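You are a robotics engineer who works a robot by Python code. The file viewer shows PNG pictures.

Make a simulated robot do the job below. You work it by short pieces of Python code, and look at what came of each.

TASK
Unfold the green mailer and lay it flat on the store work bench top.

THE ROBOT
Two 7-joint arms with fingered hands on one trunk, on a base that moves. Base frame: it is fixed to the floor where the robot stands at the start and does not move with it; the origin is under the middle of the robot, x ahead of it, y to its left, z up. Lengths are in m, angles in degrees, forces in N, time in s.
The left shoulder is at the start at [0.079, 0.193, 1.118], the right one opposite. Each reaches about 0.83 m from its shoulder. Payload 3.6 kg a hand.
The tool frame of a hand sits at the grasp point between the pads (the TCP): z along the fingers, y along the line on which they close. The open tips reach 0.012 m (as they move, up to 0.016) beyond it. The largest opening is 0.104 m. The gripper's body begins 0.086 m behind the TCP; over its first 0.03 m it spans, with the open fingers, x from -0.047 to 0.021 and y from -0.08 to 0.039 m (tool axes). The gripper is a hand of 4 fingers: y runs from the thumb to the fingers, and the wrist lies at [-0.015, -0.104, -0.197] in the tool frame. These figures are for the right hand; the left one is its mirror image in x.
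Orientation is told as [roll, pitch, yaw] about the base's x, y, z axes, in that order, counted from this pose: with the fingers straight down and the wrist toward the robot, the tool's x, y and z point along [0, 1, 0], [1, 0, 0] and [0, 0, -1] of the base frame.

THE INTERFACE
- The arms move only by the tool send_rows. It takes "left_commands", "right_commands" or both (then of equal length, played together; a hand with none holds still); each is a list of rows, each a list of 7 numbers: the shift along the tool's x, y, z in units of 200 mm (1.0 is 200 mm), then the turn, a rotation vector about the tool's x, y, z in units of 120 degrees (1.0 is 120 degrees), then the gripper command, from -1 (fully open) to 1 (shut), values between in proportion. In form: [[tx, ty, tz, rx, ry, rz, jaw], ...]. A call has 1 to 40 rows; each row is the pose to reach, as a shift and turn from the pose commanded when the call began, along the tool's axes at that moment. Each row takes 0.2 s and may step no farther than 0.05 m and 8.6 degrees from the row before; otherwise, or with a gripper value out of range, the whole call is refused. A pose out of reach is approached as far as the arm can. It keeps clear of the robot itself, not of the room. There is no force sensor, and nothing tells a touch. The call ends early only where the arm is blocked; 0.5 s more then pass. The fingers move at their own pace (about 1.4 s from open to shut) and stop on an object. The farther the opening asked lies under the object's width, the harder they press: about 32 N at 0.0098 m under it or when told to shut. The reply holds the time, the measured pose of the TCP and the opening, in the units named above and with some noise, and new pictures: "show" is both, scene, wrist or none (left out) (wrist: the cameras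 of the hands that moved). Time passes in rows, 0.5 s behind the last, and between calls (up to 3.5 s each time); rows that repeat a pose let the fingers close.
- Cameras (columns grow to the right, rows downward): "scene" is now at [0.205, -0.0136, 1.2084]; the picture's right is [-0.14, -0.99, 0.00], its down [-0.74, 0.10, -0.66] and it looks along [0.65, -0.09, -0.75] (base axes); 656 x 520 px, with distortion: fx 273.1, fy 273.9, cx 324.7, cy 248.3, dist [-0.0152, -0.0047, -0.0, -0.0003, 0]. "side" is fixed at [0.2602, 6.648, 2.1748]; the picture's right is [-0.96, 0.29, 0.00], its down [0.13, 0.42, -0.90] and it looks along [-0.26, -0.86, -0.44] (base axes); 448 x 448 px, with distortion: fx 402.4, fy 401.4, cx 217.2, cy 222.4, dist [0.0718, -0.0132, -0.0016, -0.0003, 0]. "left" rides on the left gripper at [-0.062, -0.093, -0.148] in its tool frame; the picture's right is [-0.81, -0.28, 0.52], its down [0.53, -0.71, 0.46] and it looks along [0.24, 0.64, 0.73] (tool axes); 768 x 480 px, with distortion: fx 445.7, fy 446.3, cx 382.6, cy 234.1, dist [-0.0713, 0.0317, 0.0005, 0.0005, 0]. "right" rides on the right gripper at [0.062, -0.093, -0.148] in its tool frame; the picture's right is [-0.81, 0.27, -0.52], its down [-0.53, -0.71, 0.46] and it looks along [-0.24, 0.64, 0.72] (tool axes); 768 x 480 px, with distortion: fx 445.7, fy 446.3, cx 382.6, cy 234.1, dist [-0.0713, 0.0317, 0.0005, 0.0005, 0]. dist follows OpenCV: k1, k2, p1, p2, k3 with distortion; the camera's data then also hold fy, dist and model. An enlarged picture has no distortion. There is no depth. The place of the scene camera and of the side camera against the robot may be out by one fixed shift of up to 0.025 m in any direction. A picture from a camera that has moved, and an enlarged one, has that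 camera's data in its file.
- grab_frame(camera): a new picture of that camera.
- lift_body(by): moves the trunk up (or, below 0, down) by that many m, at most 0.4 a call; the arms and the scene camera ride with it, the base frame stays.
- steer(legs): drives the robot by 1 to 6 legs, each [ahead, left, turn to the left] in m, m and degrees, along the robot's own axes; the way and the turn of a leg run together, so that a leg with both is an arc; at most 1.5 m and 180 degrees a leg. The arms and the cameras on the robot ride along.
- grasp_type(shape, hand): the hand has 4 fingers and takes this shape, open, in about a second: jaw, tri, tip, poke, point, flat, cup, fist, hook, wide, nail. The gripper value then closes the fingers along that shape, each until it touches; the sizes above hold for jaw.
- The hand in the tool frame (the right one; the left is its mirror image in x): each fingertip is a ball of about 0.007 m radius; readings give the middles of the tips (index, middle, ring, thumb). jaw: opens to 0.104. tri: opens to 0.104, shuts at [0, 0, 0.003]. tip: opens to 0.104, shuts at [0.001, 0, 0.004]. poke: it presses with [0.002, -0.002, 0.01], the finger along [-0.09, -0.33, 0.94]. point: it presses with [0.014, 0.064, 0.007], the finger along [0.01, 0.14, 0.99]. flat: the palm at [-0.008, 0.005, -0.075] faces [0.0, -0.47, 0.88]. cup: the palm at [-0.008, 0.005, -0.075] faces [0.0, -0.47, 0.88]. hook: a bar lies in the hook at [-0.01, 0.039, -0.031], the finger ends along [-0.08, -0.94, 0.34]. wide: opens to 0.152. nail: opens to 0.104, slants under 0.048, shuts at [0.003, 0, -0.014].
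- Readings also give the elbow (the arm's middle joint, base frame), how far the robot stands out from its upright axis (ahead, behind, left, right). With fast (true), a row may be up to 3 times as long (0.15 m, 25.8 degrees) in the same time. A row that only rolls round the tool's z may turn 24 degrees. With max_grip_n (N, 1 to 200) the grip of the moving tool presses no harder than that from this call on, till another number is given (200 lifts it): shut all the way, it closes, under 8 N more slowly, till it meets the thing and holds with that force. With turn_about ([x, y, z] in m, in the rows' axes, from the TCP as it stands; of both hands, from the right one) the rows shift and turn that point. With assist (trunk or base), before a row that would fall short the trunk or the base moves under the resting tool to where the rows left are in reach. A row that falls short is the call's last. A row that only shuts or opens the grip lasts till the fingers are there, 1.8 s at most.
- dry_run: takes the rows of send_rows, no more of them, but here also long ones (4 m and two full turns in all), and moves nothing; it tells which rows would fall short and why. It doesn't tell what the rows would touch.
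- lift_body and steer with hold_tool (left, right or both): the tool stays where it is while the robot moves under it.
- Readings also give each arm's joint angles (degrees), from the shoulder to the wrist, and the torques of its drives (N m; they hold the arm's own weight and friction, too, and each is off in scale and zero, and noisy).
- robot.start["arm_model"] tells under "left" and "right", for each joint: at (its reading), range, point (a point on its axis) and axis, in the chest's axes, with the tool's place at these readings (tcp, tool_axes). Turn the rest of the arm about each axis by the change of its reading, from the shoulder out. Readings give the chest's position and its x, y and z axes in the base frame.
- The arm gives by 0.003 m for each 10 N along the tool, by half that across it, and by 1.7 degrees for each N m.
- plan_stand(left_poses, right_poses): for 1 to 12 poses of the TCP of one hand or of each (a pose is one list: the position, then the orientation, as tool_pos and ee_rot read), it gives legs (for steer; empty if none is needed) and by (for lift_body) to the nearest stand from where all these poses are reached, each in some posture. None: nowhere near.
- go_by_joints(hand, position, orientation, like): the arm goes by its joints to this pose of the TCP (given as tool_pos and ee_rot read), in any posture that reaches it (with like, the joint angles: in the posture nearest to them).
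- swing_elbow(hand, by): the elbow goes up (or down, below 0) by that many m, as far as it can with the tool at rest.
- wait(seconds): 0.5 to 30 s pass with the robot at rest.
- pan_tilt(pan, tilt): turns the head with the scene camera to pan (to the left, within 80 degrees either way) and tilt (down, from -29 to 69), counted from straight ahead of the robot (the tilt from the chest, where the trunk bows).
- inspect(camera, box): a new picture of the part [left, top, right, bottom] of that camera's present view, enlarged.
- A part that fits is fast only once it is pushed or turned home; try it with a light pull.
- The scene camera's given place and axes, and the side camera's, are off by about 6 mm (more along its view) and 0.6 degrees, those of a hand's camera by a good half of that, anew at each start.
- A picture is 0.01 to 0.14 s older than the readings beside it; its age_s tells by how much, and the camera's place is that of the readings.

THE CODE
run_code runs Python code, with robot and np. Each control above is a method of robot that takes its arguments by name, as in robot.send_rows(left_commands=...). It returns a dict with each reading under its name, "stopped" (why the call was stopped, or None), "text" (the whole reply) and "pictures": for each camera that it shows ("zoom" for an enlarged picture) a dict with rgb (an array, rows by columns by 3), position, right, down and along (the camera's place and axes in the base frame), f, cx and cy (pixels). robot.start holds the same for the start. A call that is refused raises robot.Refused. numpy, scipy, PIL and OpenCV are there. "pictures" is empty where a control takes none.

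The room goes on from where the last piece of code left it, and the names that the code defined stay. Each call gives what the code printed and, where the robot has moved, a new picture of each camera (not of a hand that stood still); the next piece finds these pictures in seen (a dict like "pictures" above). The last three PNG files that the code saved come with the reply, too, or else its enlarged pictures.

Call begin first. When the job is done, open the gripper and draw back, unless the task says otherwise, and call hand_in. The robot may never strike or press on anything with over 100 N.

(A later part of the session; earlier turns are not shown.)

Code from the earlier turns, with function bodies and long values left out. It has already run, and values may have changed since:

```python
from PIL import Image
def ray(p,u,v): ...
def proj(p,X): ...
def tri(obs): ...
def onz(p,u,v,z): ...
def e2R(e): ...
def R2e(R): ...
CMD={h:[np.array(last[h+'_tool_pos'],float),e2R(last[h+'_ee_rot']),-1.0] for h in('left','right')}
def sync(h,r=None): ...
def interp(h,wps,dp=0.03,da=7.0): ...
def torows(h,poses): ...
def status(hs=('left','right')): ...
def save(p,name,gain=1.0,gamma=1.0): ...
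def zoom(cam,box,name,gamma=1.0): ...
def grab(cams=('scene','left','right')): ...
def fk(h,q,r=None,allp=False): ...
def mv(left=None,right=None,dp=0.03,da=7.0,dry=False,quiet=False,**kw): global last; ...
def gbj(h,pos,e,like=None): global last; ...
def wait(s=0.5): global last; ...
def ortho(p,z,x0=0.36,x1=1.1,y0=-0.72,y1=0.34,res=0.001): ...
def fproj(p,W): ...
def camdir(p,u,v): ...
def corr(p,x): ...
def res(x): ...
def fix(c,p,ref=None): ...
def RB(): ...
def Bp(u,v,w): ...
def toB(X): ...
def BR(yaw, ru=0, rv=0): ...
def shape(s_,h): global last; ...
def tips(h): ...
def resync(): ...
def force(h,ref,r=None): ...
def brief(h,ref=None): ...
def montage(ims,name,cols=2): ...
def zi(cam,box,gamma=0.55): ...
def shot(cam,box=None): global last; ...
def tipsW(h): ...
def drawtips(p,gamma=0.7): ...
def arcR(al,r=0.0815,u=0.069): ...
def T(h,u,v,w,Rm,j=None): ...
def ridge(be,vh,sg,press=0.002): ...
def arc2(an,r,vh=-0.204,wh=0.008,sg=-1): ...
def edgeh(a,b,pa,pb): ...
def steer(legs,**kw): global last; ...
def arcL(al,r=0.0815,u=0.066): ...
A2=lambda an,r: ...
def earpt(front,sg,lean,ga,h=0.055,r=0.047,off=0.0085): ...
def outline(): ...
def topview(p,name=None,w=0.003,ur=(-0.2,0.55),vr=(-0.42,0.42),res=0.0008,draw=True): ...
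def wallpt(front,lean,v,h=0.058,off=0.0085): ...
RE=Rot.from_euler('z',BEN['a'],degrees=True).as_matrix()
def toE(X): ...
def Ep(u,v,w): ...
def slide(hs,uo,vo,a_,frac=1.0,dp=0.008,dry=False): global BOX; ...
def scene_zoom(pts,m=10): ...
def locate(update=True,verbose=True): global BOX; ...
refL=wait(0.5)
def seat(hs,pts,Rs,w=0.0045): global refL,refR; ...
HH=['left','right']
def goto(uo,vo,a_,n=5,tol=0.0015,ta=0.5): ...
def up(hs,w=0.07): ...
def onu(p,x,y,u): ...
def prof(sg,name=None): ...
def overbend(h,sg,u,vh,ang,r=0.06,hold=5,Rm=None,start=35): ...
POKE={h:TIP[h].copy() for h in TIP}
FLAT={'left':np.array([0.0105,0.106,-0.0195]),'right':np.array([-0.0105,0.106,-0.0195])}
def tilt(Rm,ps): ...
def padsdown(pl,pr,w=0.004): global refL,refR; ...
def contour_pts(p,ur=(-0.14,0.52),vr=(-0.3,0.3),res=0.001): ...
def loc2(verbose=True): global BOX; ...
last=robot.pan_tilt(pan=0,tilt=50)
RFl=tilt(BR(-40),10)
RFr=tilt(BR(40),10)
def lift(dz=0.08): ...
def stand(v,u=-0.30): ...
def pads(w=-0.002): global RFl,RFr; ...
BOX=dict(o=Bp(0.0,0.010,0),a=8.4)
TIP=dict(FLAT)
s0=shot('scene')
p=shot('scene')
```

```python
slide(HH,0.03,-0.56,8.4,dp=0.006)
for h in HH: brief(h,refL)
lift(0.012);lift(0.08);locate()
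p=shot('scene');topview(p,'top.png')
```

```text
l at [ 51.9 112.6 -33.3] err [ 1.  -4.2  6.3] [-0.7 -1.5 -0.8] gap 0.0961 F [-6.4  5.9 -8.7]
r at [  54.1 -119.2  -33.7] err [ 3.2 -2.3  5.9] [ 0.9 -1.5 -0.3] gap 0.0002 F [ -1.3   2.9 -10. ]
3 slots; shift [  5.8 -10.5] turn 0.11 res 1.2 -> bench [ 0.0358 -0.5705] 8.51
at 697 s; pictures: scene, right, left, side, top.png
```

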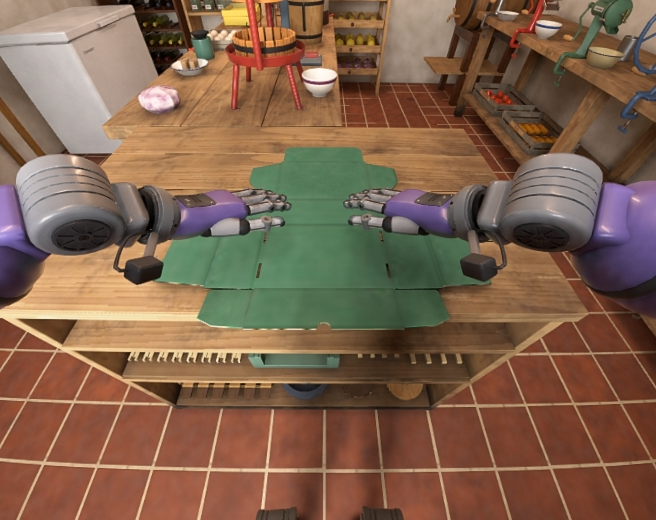

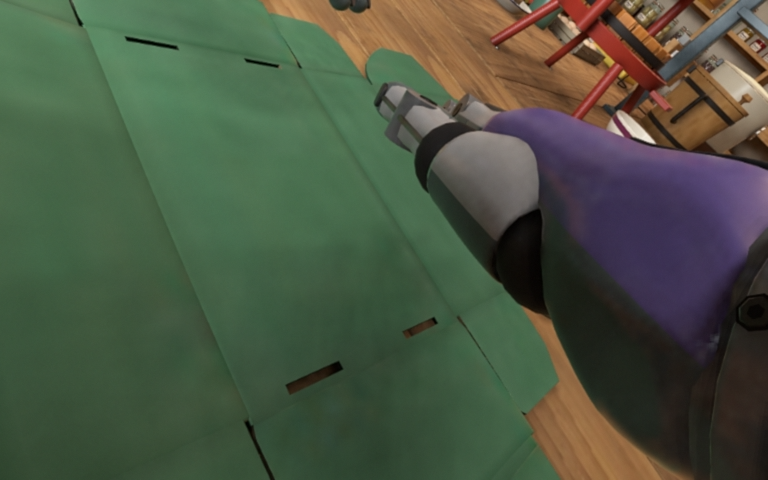

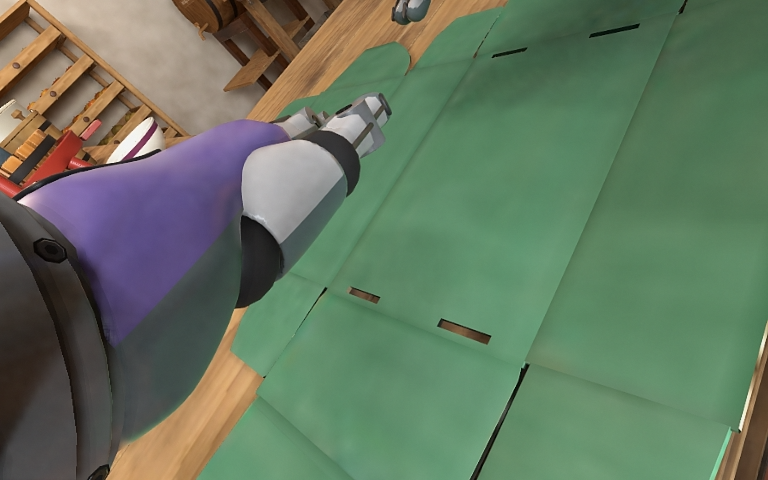

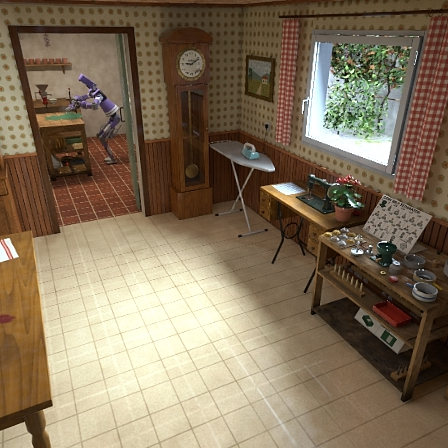

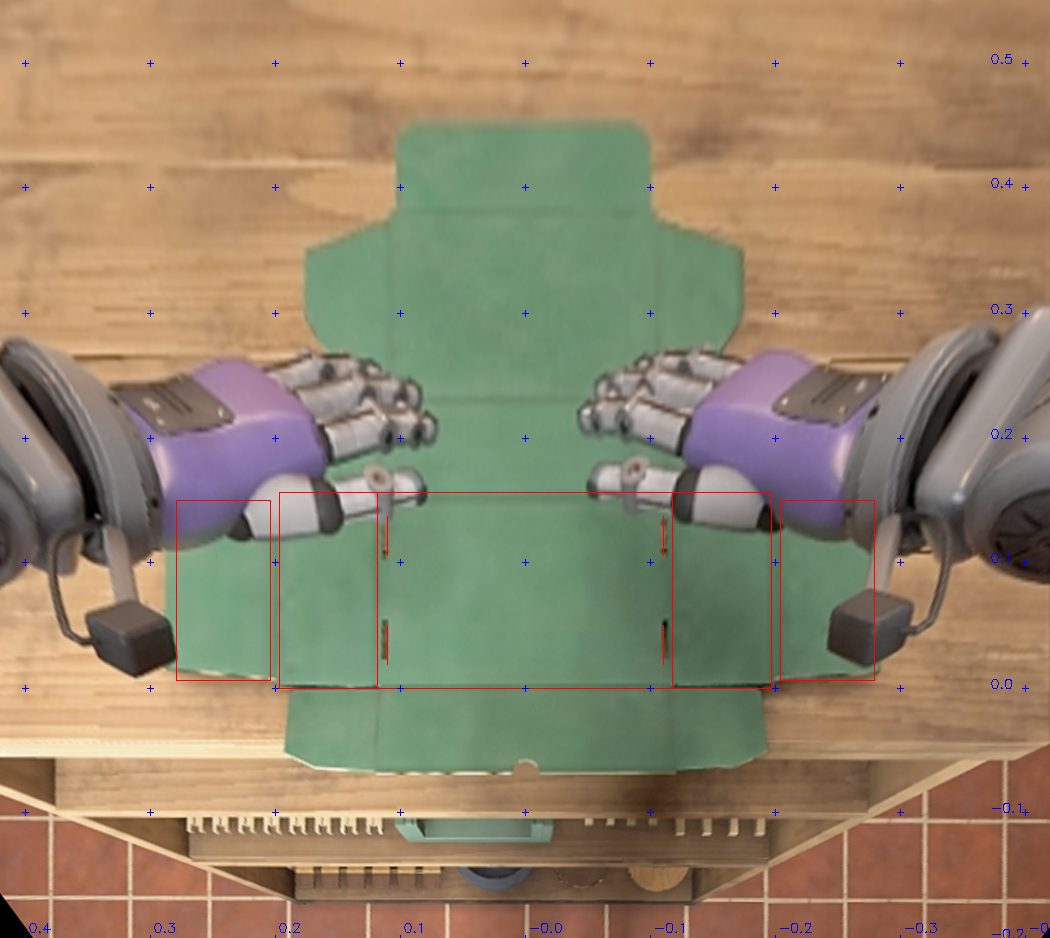

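```python
pads()
slide(HH,0.0358-0.054,-0.565,8.4,dp=0.005)
for h in HH: brief(h,refL)
lift(0.012);lift(0.07);locate()
p=scene_zoom([Bp(u,v,0) for u in(-0.1,0.1) for v in(-0.33,0.33)]);topview(p,'top.png',ur=(-0.12,0.12),vr=(-0.34,0.34),res=0.0005,w=0.0)
```

```text
l at [ 52.6 116.7 -36.5] err [ 1.7 -0.1  3.1] [-0.8 -1.2 -0.2] gap 0.0 F [-2.   0.8 -6.2]
[[114.0, 50.0, 8.0], [138.0, 60.0, 8.0], [144.0, 83.0, 8.0], [61.0, 57.0, 21.0]]
r at [  50.1 -118.2  -36.1] err [-0.8 -1.3  3.5] [ 0.5 -1.2 -0.2] gap 0.0002 F [-0.9  1.  -5.7]
[[111.0, -51.0, 8.0], [136.0, -61.0, 7.0], [141.0, -85.0, 9.0], [59.0, -57.0, 21.0]]
l at [ 52.2 117.7 -34.5] err [1.3 0.9 5.1] [-0.9 -1.6 -0. ] gap 0.0958 F [-5.7  2.5 -8.3]
r at [  53.4 -116.4  -33.6] err [2.6 0.5 6. ] [ 0.9 -1.5 -0.3] gap 0.0959 F [-4.7  0.7 -9. ]
2 slots; shift [-3.   0.8] turn -0.1 res 0.0 -> bench [-0.0212 -0.5642] 8.3
at 706 s; pictures: scene, right, left, side, top.png
```

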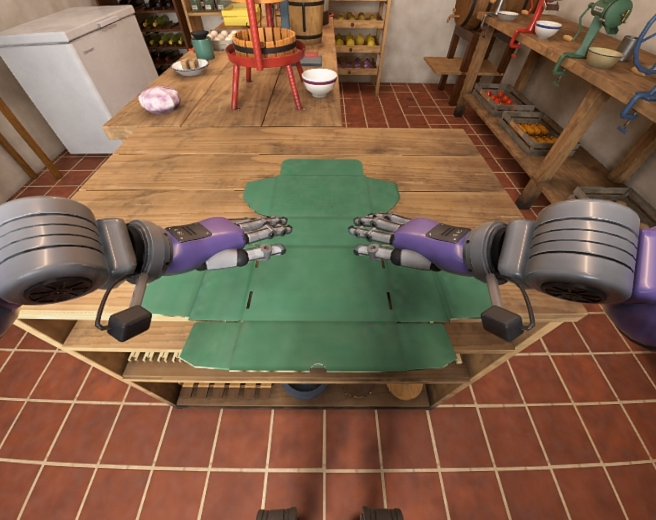

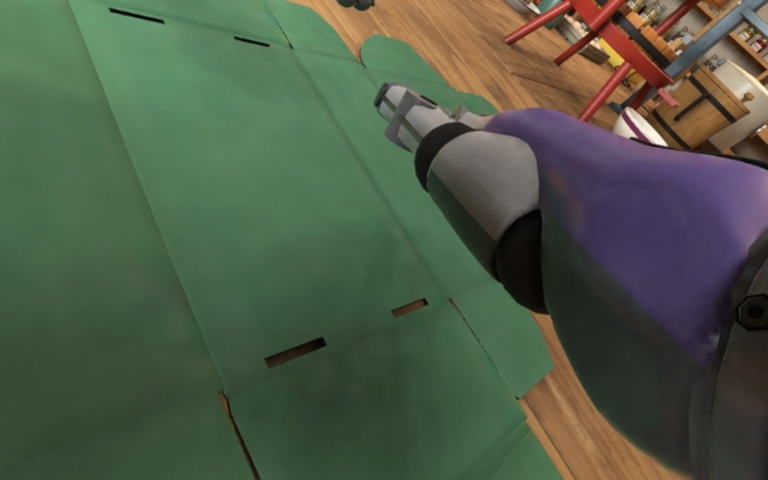

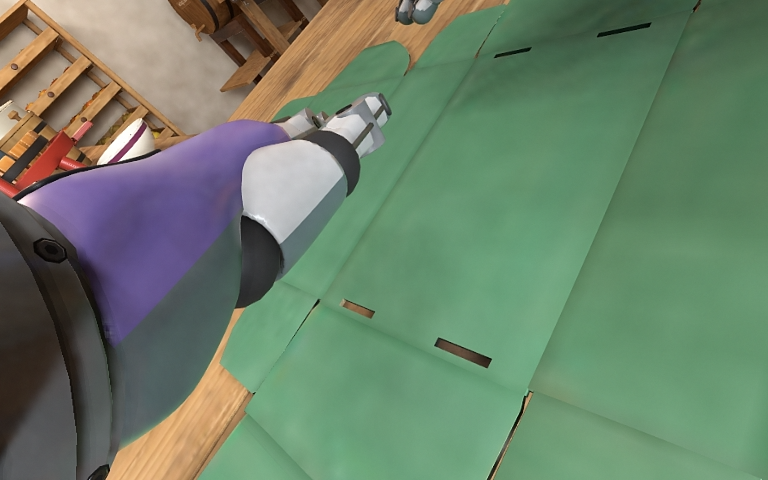

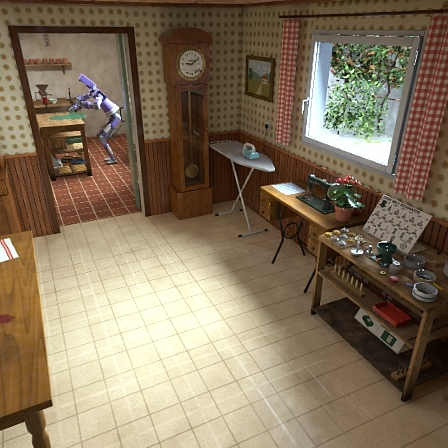

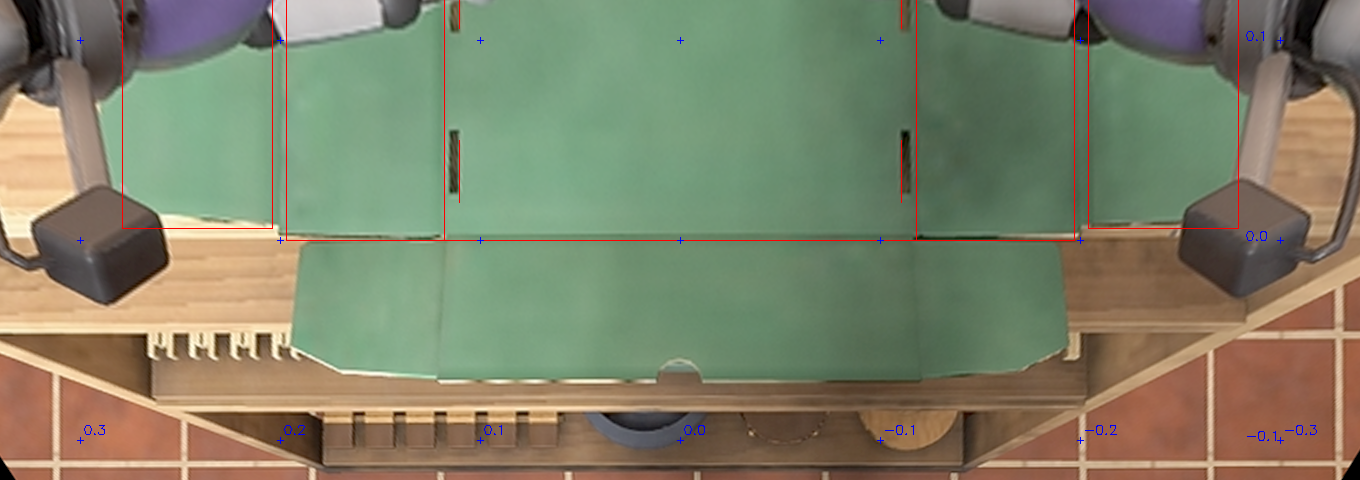

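```python
shape('poke','right');TIP={'left':FLAT['left'],'right':POKE['right']}
Rw=BR(55)
path=[T('right',*wallpt(True,l,-0.028,h=0.055),Rw) for l in (55,70,80,90,100)]
mv(right=[T('right',-0.03,-0.06,0.10,Rw)]+path,dry=True)
mv(left=[T('left',0.12,0.06,0.03,RFl),T('left',0.12,0.06,-0.002,RFl)],dry=True)
```

```text
right poke [[0.0014, 0.0071, 0.0054], [-0.0088, -0.0025, -0.0452], [-0.0242, -0.0079, -0.0519], [0.011, 0.0018, -0.0389]]
right hand would fall short: row 4, 5, 6, 8, 9, 10 (row 4: joint 4 at its end (1 is at the shoulder); short by 0.021 m and 3.0 degrees; another posture of the arm reaches the last pose; with assist the robot looks for a place from which the rows are in reach)
right fingertips at the last pose, as now bent (base frame): [[0.386, -0.341, 0.819], [0.391, -0.353, 0.869], [0.403, -0.364, 0.876], [0.376, -0.34, 0.863]]
every row is in reach
left fingertips at the last pose, as now bent (base frame): [[0.519, -0.244, 0.822], [0.54, -0.231, 0.818], [0.541, -0.208, 0.817], [0.467, -0.246, 0.837]]
at 707 s; pictures: scene, side
```

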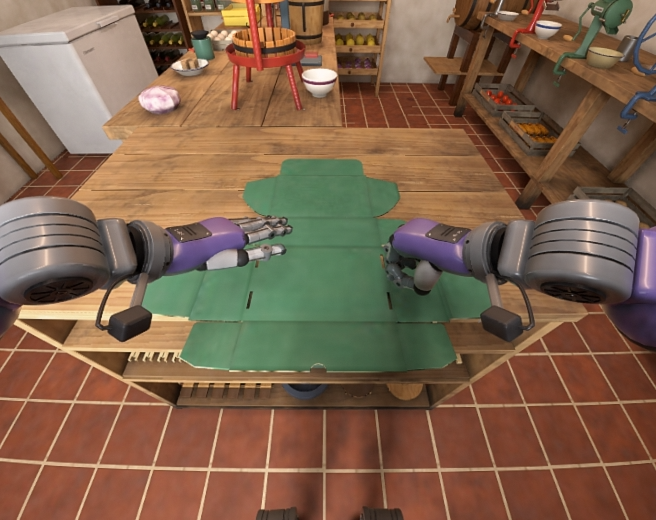

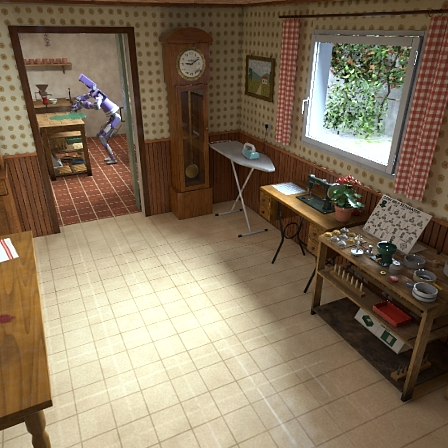

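```python
stand(-0.565,-0.485);locate()
Rw=BR(55)
path=[T('right',*wallpt(True,l,-0.028,h=0.055),Rw) for l in (55,70,80,90,100)]
mv(right=[T('right',-0.03,-0.06,0.10,Rw)]+path,dry=True)
mv(left=[T('left',0.12,0.06,0.08,RFl),T('left',0.12,0.06,-0.002,RFl)],dry=True)
```

```text
None [-0.0261, -0.3776, 8.6] [0.535, 0.274, 0.546, 0.526]
slots found 1
every row is in reach
right fingertips at the last pose, as now bent (base frame): [[0.381, -0.346, 0.821], [0.389, -0.354, 0.871], [0.402, -0.364, 0.879], [0.376, -0.346, 0.865]]
every row is in reach
left fingertips at the last pose, as now bent (base frame): [[0.521, -0.247, 0.824], [0.54, -0.233, 0.82], [0.542, -0.209, 0.819], [0.468, -0.248, 0.839]]
at 709 s; pictures: scene, right, left, side, 919_zoom.png
```

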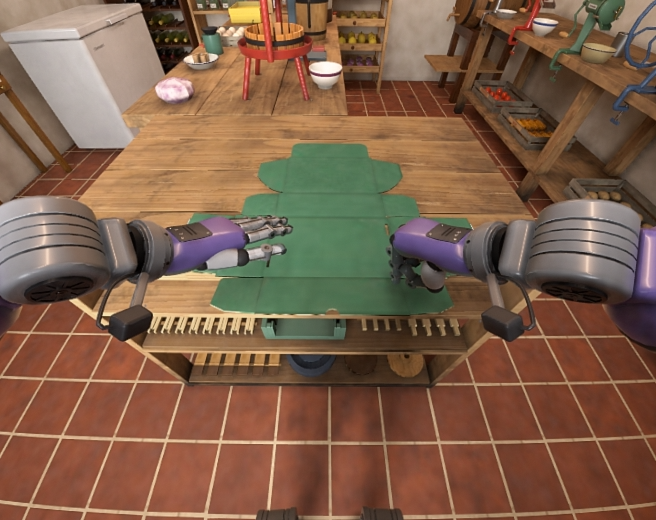

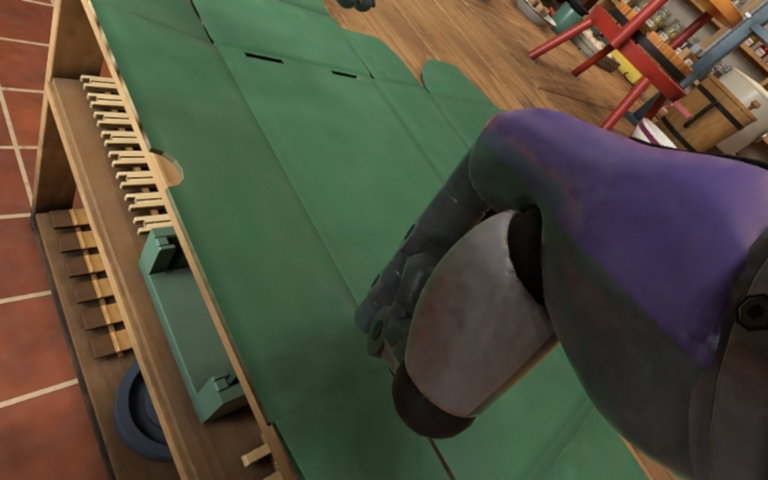

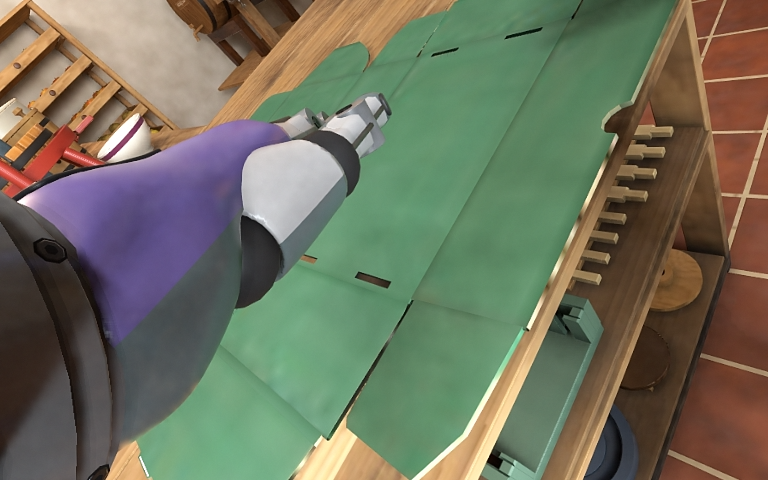

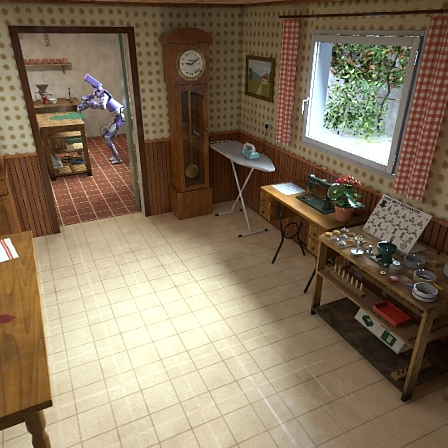

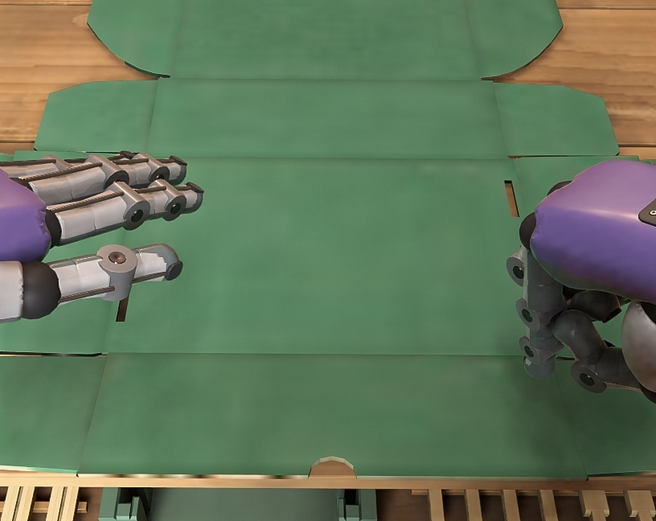

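```python
mv(left=[T('left',0.12,0.05,0.08,RFl),T('left',0.12,0.05,0.025,RFl)],right=[T('right',-0.03,-0.06,0.09,Rw),T('right',-0.045,-0.028,0.05,Rw)],quiet=True,dp=0.02);refL=refR=wait(0.5)
mv(left=[T('left',0.12,0.05,0.012,RFl),T('left',0.12,0.05,-0.001,RFl)],quiet=True,dp=0.004);brief('left',refL)
p=scene_zoom([Bp(u,v,0) for u in(-0.1,0.1) for v in(-0.33,0.33)]);topview(p,'top.png',ur=(-0.12,0.12),vr=(-0.34,0.34),res=0.0005,w=0.002)
im=zi('side',[45,95,105,145],1)
```

```text
l at [ 37.8 106.5 -33.8] err [ 2.2 -0.1  4.8] [-0.4 -0.8 -0.3] gap 0.0 F [-0.2 -0.2 -4.6]
at 713 s; pictures: scene, right, left, side, top.png
```

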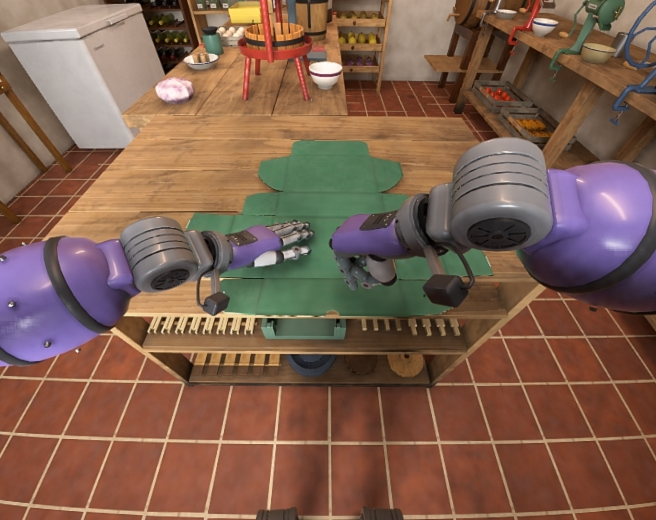

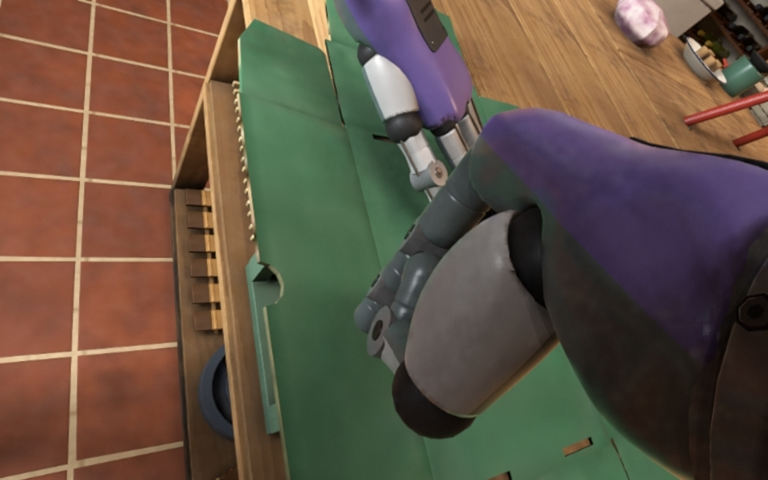

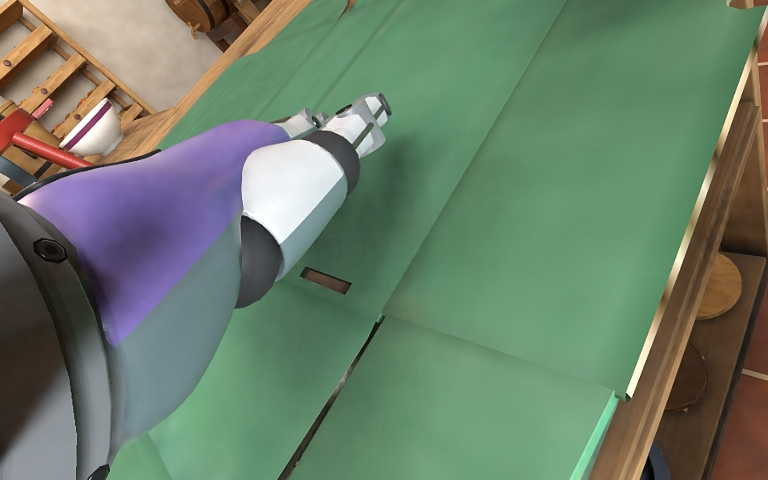

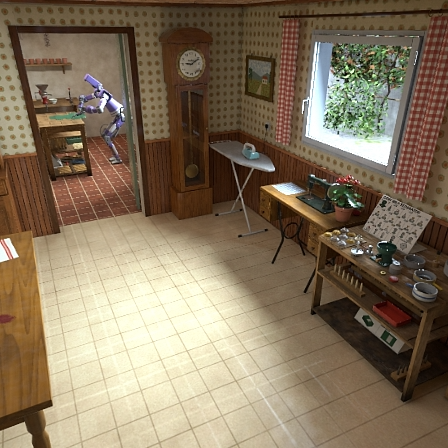

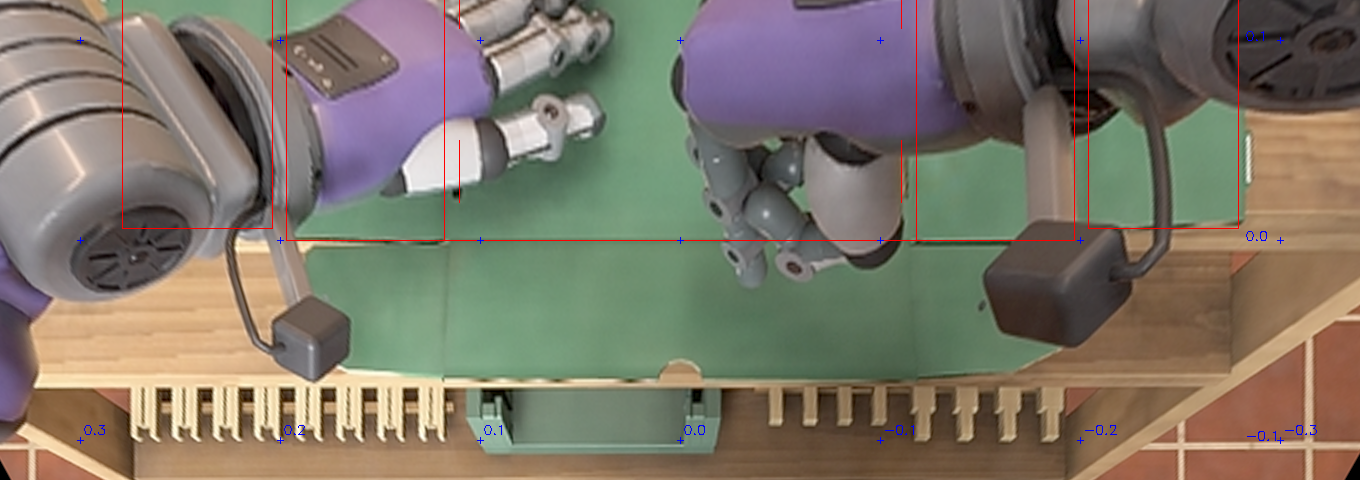

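```python
pa=shot('left');ims=[zi('side',[45,95,105,145],1)]
path=[T('right',*wallpt(True,l,-0.028,h=0.055),Rw) for l in (60,70,78,84,90,94,99)]
mv(right=path,quiet=True,dp=0.006);brief('right',refR);brief('left',refL);print(tips('right')[0])
pb=shot('left');ims.append(zi('side',[45,95,105,145],1));sb=shot('scene')
wait(5)
mv(right=[path[3],path[0],T('right',-0.045,-0.028,0.06,Rw)],quiet=True,dp=0.012);wait(2)
pc=shot('left');ims.append(zi('side',[45,95,105,145],1))
montage([pa['rgb'],pb['rgb'],pc['rgb']],'a.png',2);montage(ims,'b.png',3)
```

```text
r at [-51.9 -28.2   5. ] err [-0.6  1.8  0.7] [0.1 0.1 0.2] gap 0.0 F [-0.5  0.3 -0.5]
l at [ 37.9 106.1 -32.7] err [ 2.2 -0.5  5.9] [-0.5 -1.  -0.3] gap 0.0 F [-3.1  2.  -5.3]
[-0.0537 -0.0272  0.0025]
at 725 s; pictures: scene, right, left, side, a.png, b.png
```

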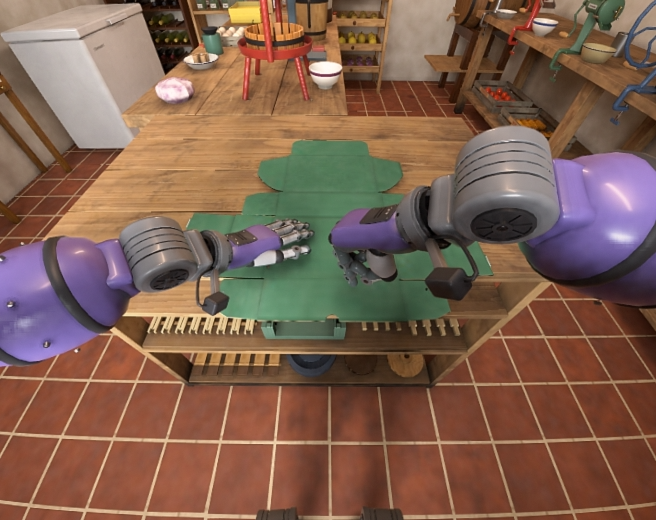

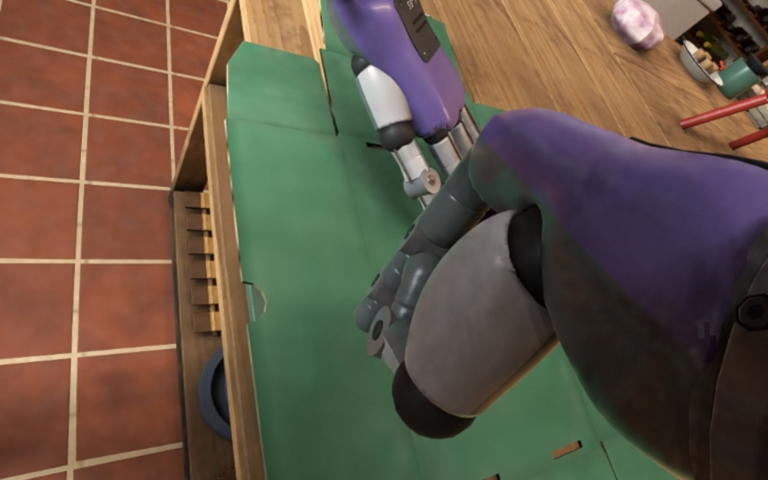

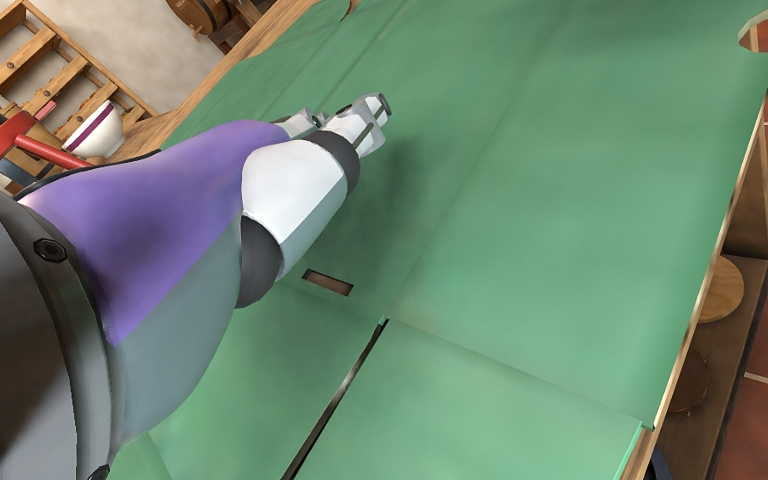

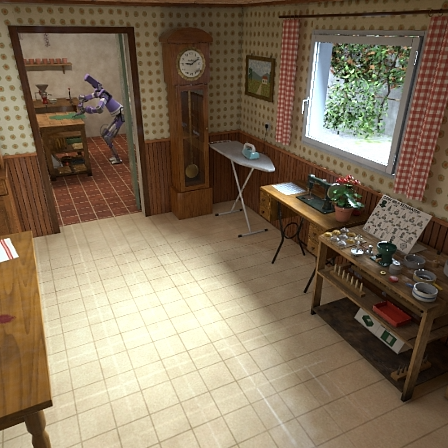

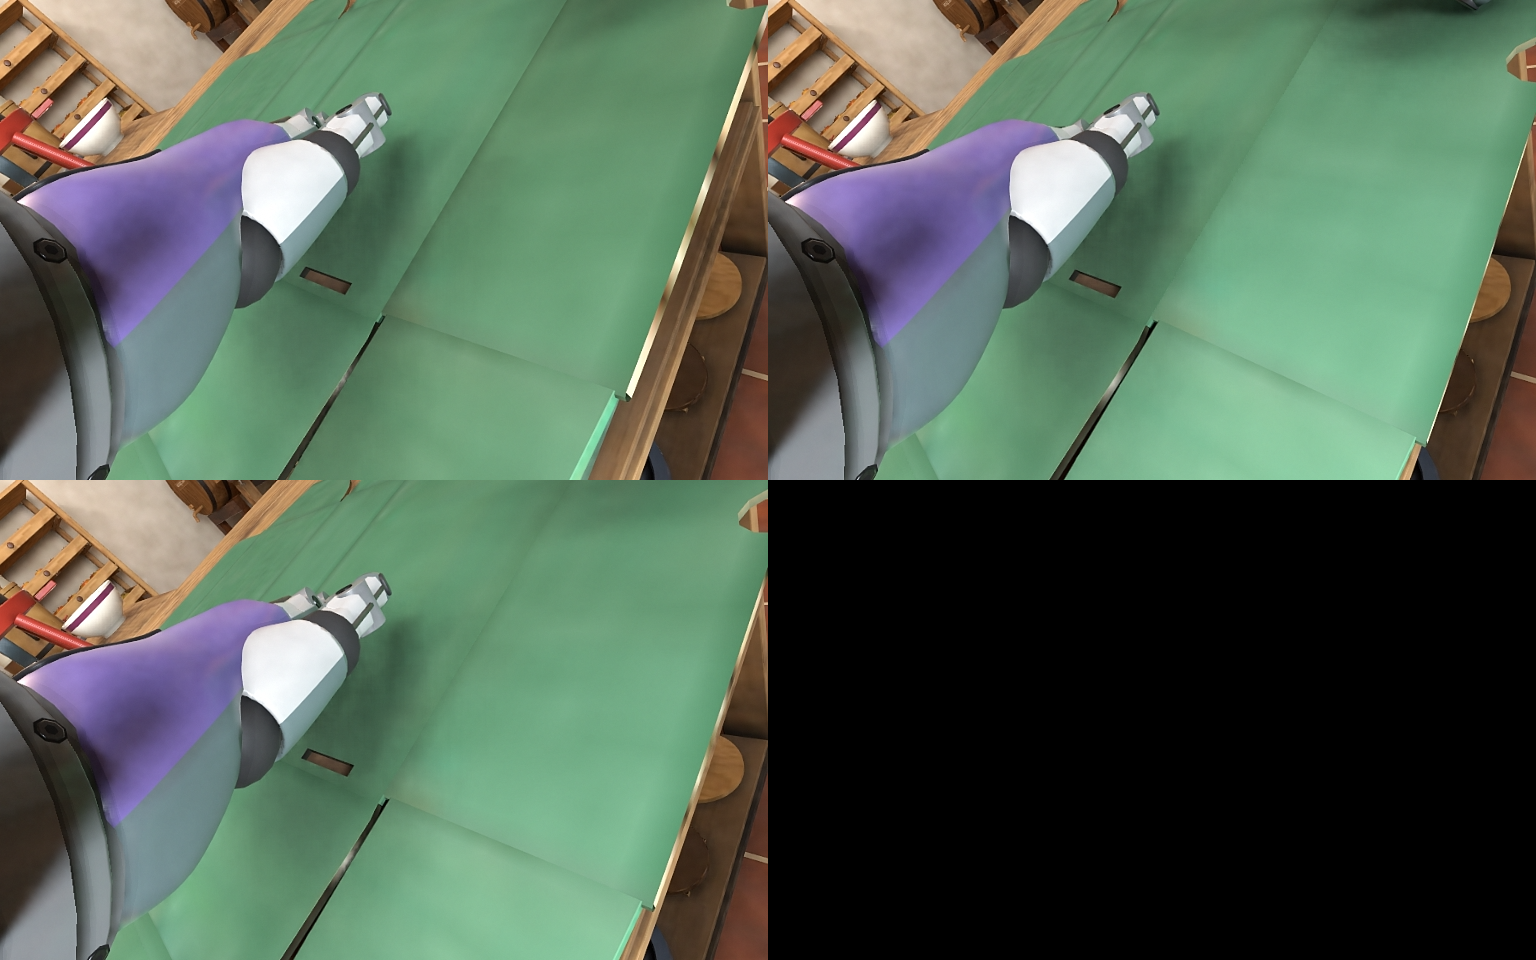

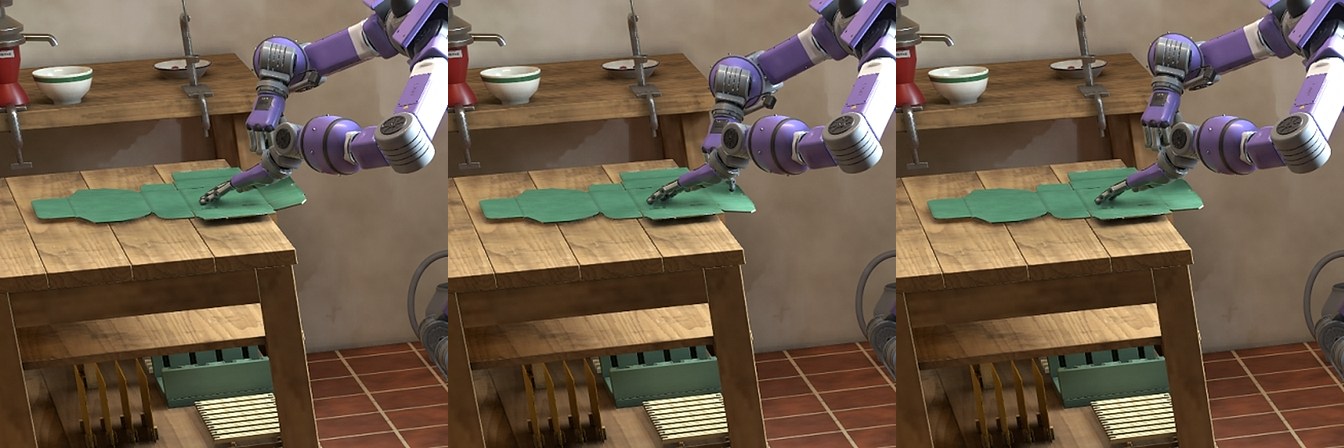

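```python
mv(left=[(CMD['left'][0]+[0,0,0.012],None),(CMD['left'][0]+[0,0,0.08],None)],right=[T('right',0.0,-0.09,0.11,BR(45))],quiet=True,dp=0.02)
shape('flat','right');TIP=dict(FLAT)
mv(left=[T('left',0.135,0.06,0.09,RFl)],right=[T('right',0.135,-0.06,0.09,RFr)],quiet=True,dp=0.02)
locate()
pads()
e=toE(BOX['o']);slide(HH,e[0]+0.04,e[1],8.4,dp=0.003)
for h in HH: brief(h,refL)
im=zi('side',[45,95,105,145],1)
```

```text
right flat [[0.0099, 0.0919, -0.0209], [-0.0117, 0.1002, -0.0135], [-0.0315, 0.0894, -0.0156], [0.044, 0.0536, -0.0456]]
4 slots; shift [-1.3  0.1] turn 0.11 res 1.1 -> bench [-0.0225 -0.564 ] 8.41
l at [ 52.2 116.3 -34.6] err [ 1.3 -0.6  5. ] [-0.6 -1.  -0.3] gap 0.0 F [-1.1  0.9 -5.5]
[[114.0, 49.0, 9.0], [137.0, 57.0, 8.0], [143.0, 82.0, 9.0], [61.0, 56.0, 22.0]]
r at [  51.4 -115.6  -35. ] err [0.5 1.3 4.6] [ 1.  -1.2  0.2] gap 0.0 F [-0.9  1.3 -7.7]
[[112.0, -49.0, 8.0], [136.0, -58.0, 8.0], [142.0, -83.0, 9.0], [60.0, -56.0, 23.0]]
l at [ 52.4 115.4 -34.6] err [ 1.5 -1.5  5. ] [-0.8 -1.6 -0.5] gap 0.096 F [-1.1  2.5 -6.2]
r at [  50.  -114.7  -35.3] err [-0.9  2.2  4.3] [ 0.9 -1.5  0.7] gap 0.0 F [-0.1 -0.6 -6. ]
at 736 s; pictures: scene, right, left, side, 948_zoom.png, 953_zoom.png
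```

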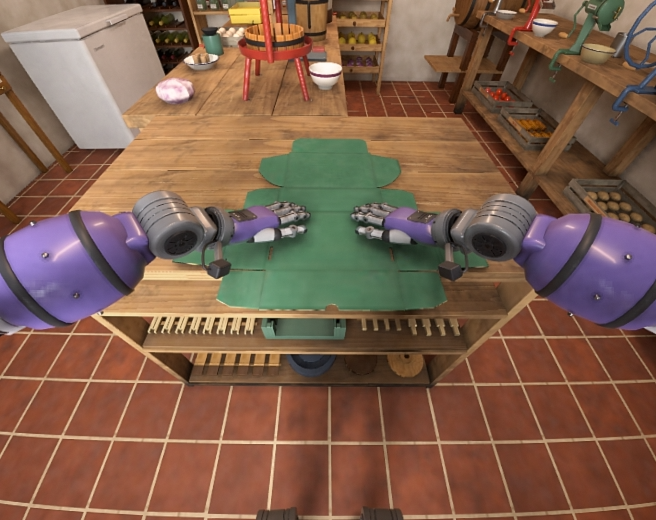

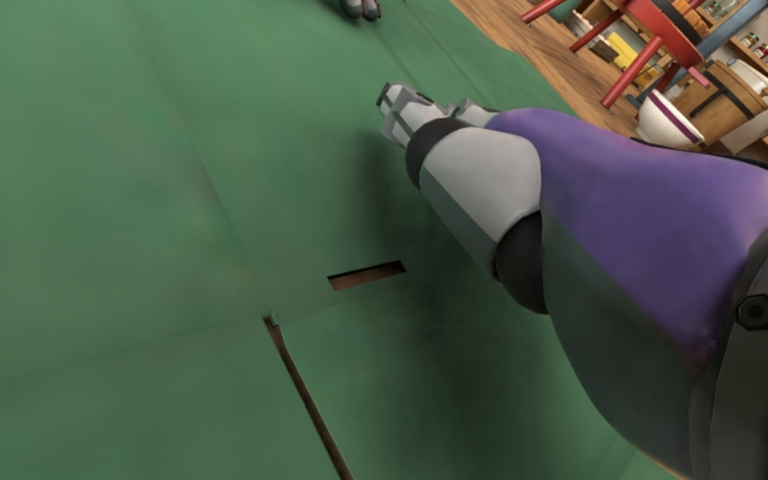

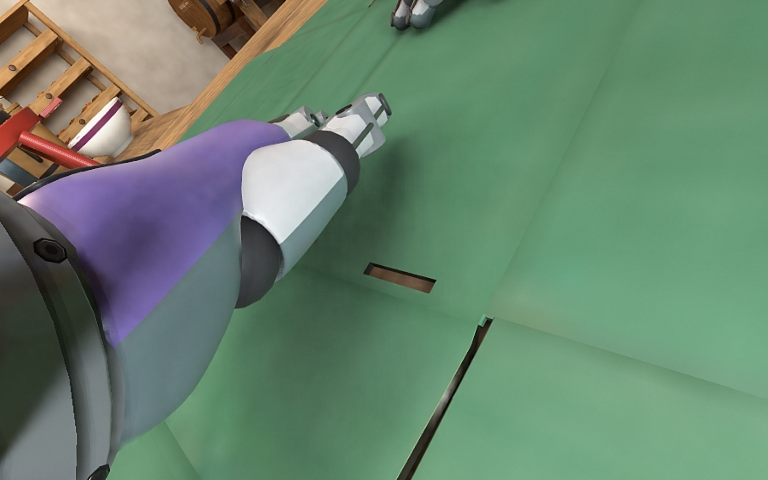

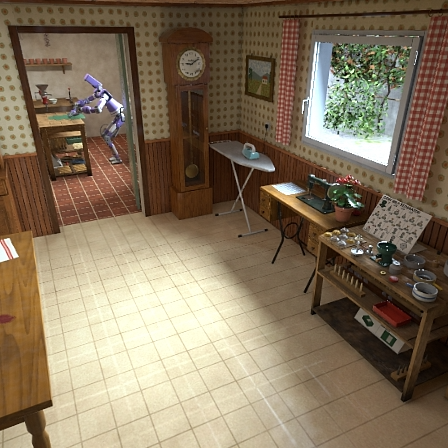

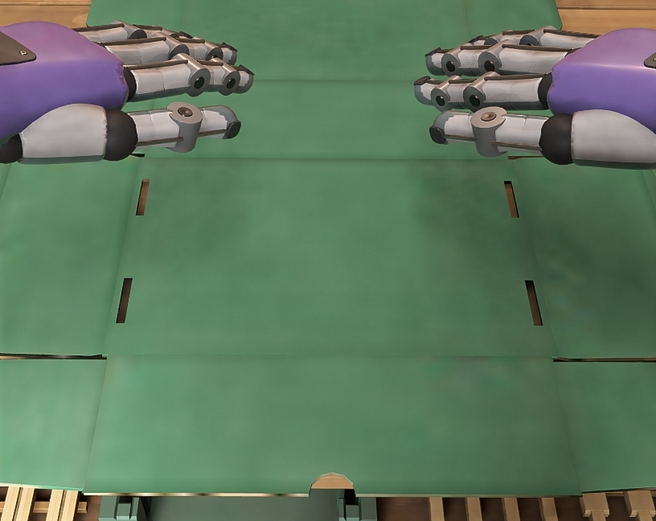

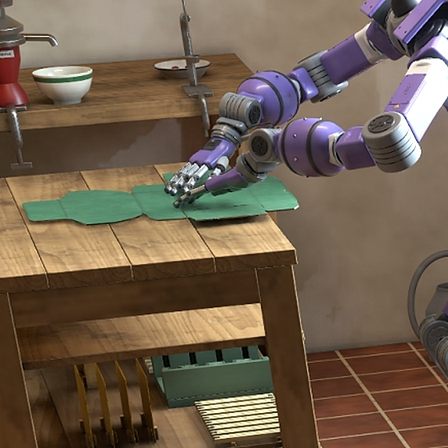

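```python
lift(0.012);lift(0.08);locate()
p=scene_zoom([Bp(u,v,0) for u in(-0.1,0.1) for v in(-0.33,0.33)]);topview(p,'top.png',ur=(-0.12,0.12),vr=(-0.34,0.34),res=0.0005,w=0.002)
stand(-0.54,-0.40)
mv(left=[T('left',0.135,0.06,0.09,RFl)],right=[T('right',0.135,-0.06,0.09,RFr)],quiet=True,dp=0.02)
locate()
```

```text
4 slots; shift [-22.8   0.1] turn -0.1 res 0.9 -> bench [-0.0053 -0.5639] 8.3
None [0.0491, -0.3411, 8.6] [0.657, 0.273, 0.5, 0.503]
2 slots; shift [ 0.7 -0.3] turn 0.05 res 0.9 -> bench [-0.0046 -0.5643] 8.35
at 742 s; pictures: scene, right, left, side, top.png
```

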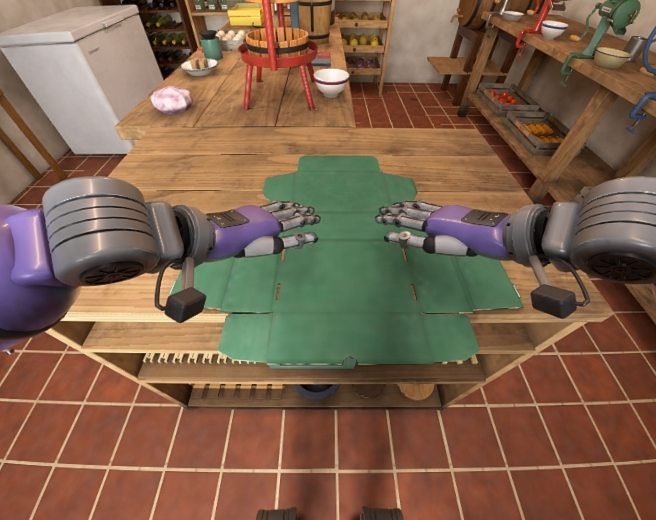

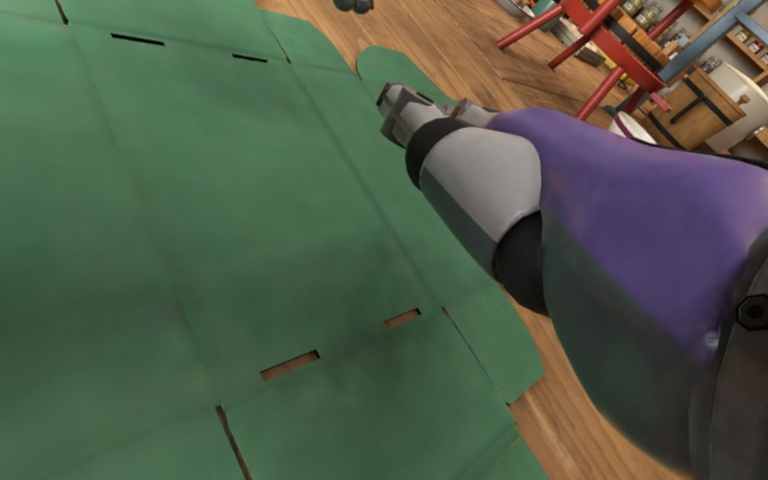

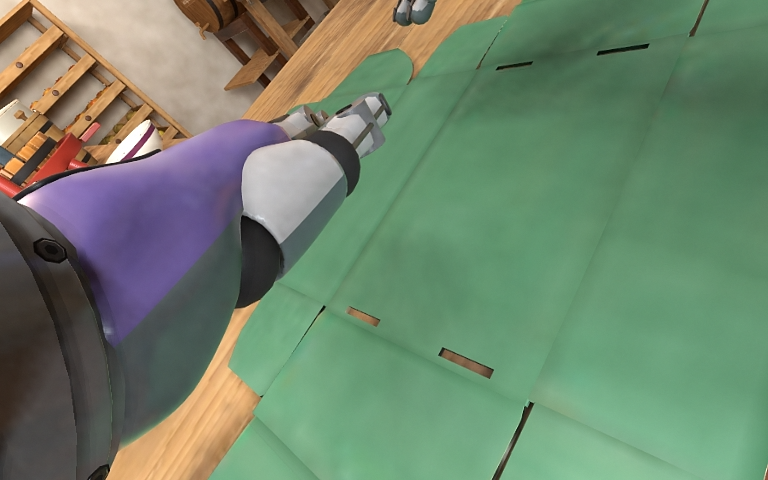

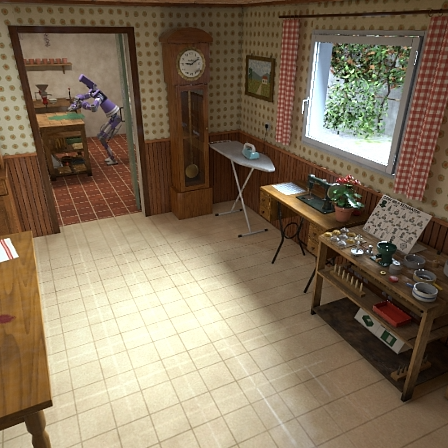

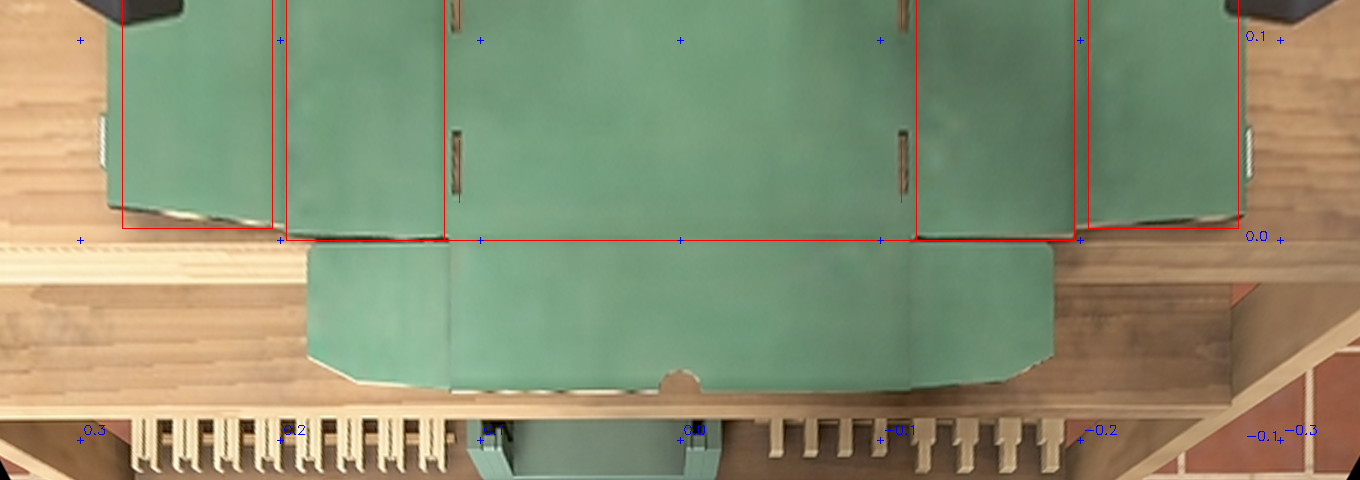

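```python
def ears():
    out=[]
    for sg in(1,-1):
        p=scene_zoom([Bp(u,sg*v,0) for u in(-0.04,0.03) for v in(0.10,0.23)],2);out.append(((p['rgb']/255.)**0.75*255).astype(np.uint8))
    return out
a=ears();s0=zi('side',[60,105,95,135],1)
padsdown((0.215,0.06),(0.215,-0.06),-0.001)
b=ears();s1=zi('side',[60,105,95,135],1)
montage(a+b,'a.png',2);montage([s0,s1],'b.png',2)
```

```text
l at [130.1 115.2 -32.7] err [-0.7 -1.6  5.9] [-0.4 -0.7  0.2] gap 0.096 F [-1.3  0.3 -4.1]
[[191.0, 49.0, 10.0], [215.0, 58.0, 9.0], [220.0, 82.0, 9.0], [140.0, 55.0, 24.0]]
r at [ 131.  -116.4  -34.5] err [0.1 0.6 4.1] [ 0.6 -0.8 -0.2] gap 0.0962 F [-0.1  1.3 -4.9]
[[192.0, -50.0, 8.0], [217.0, -59.0, 7.0], [222.0, -83.0, 9.0], [141.0, -56.0, 23.0]]
at 747 s; pictures: scene, right, left, side, a.png, b.png
```

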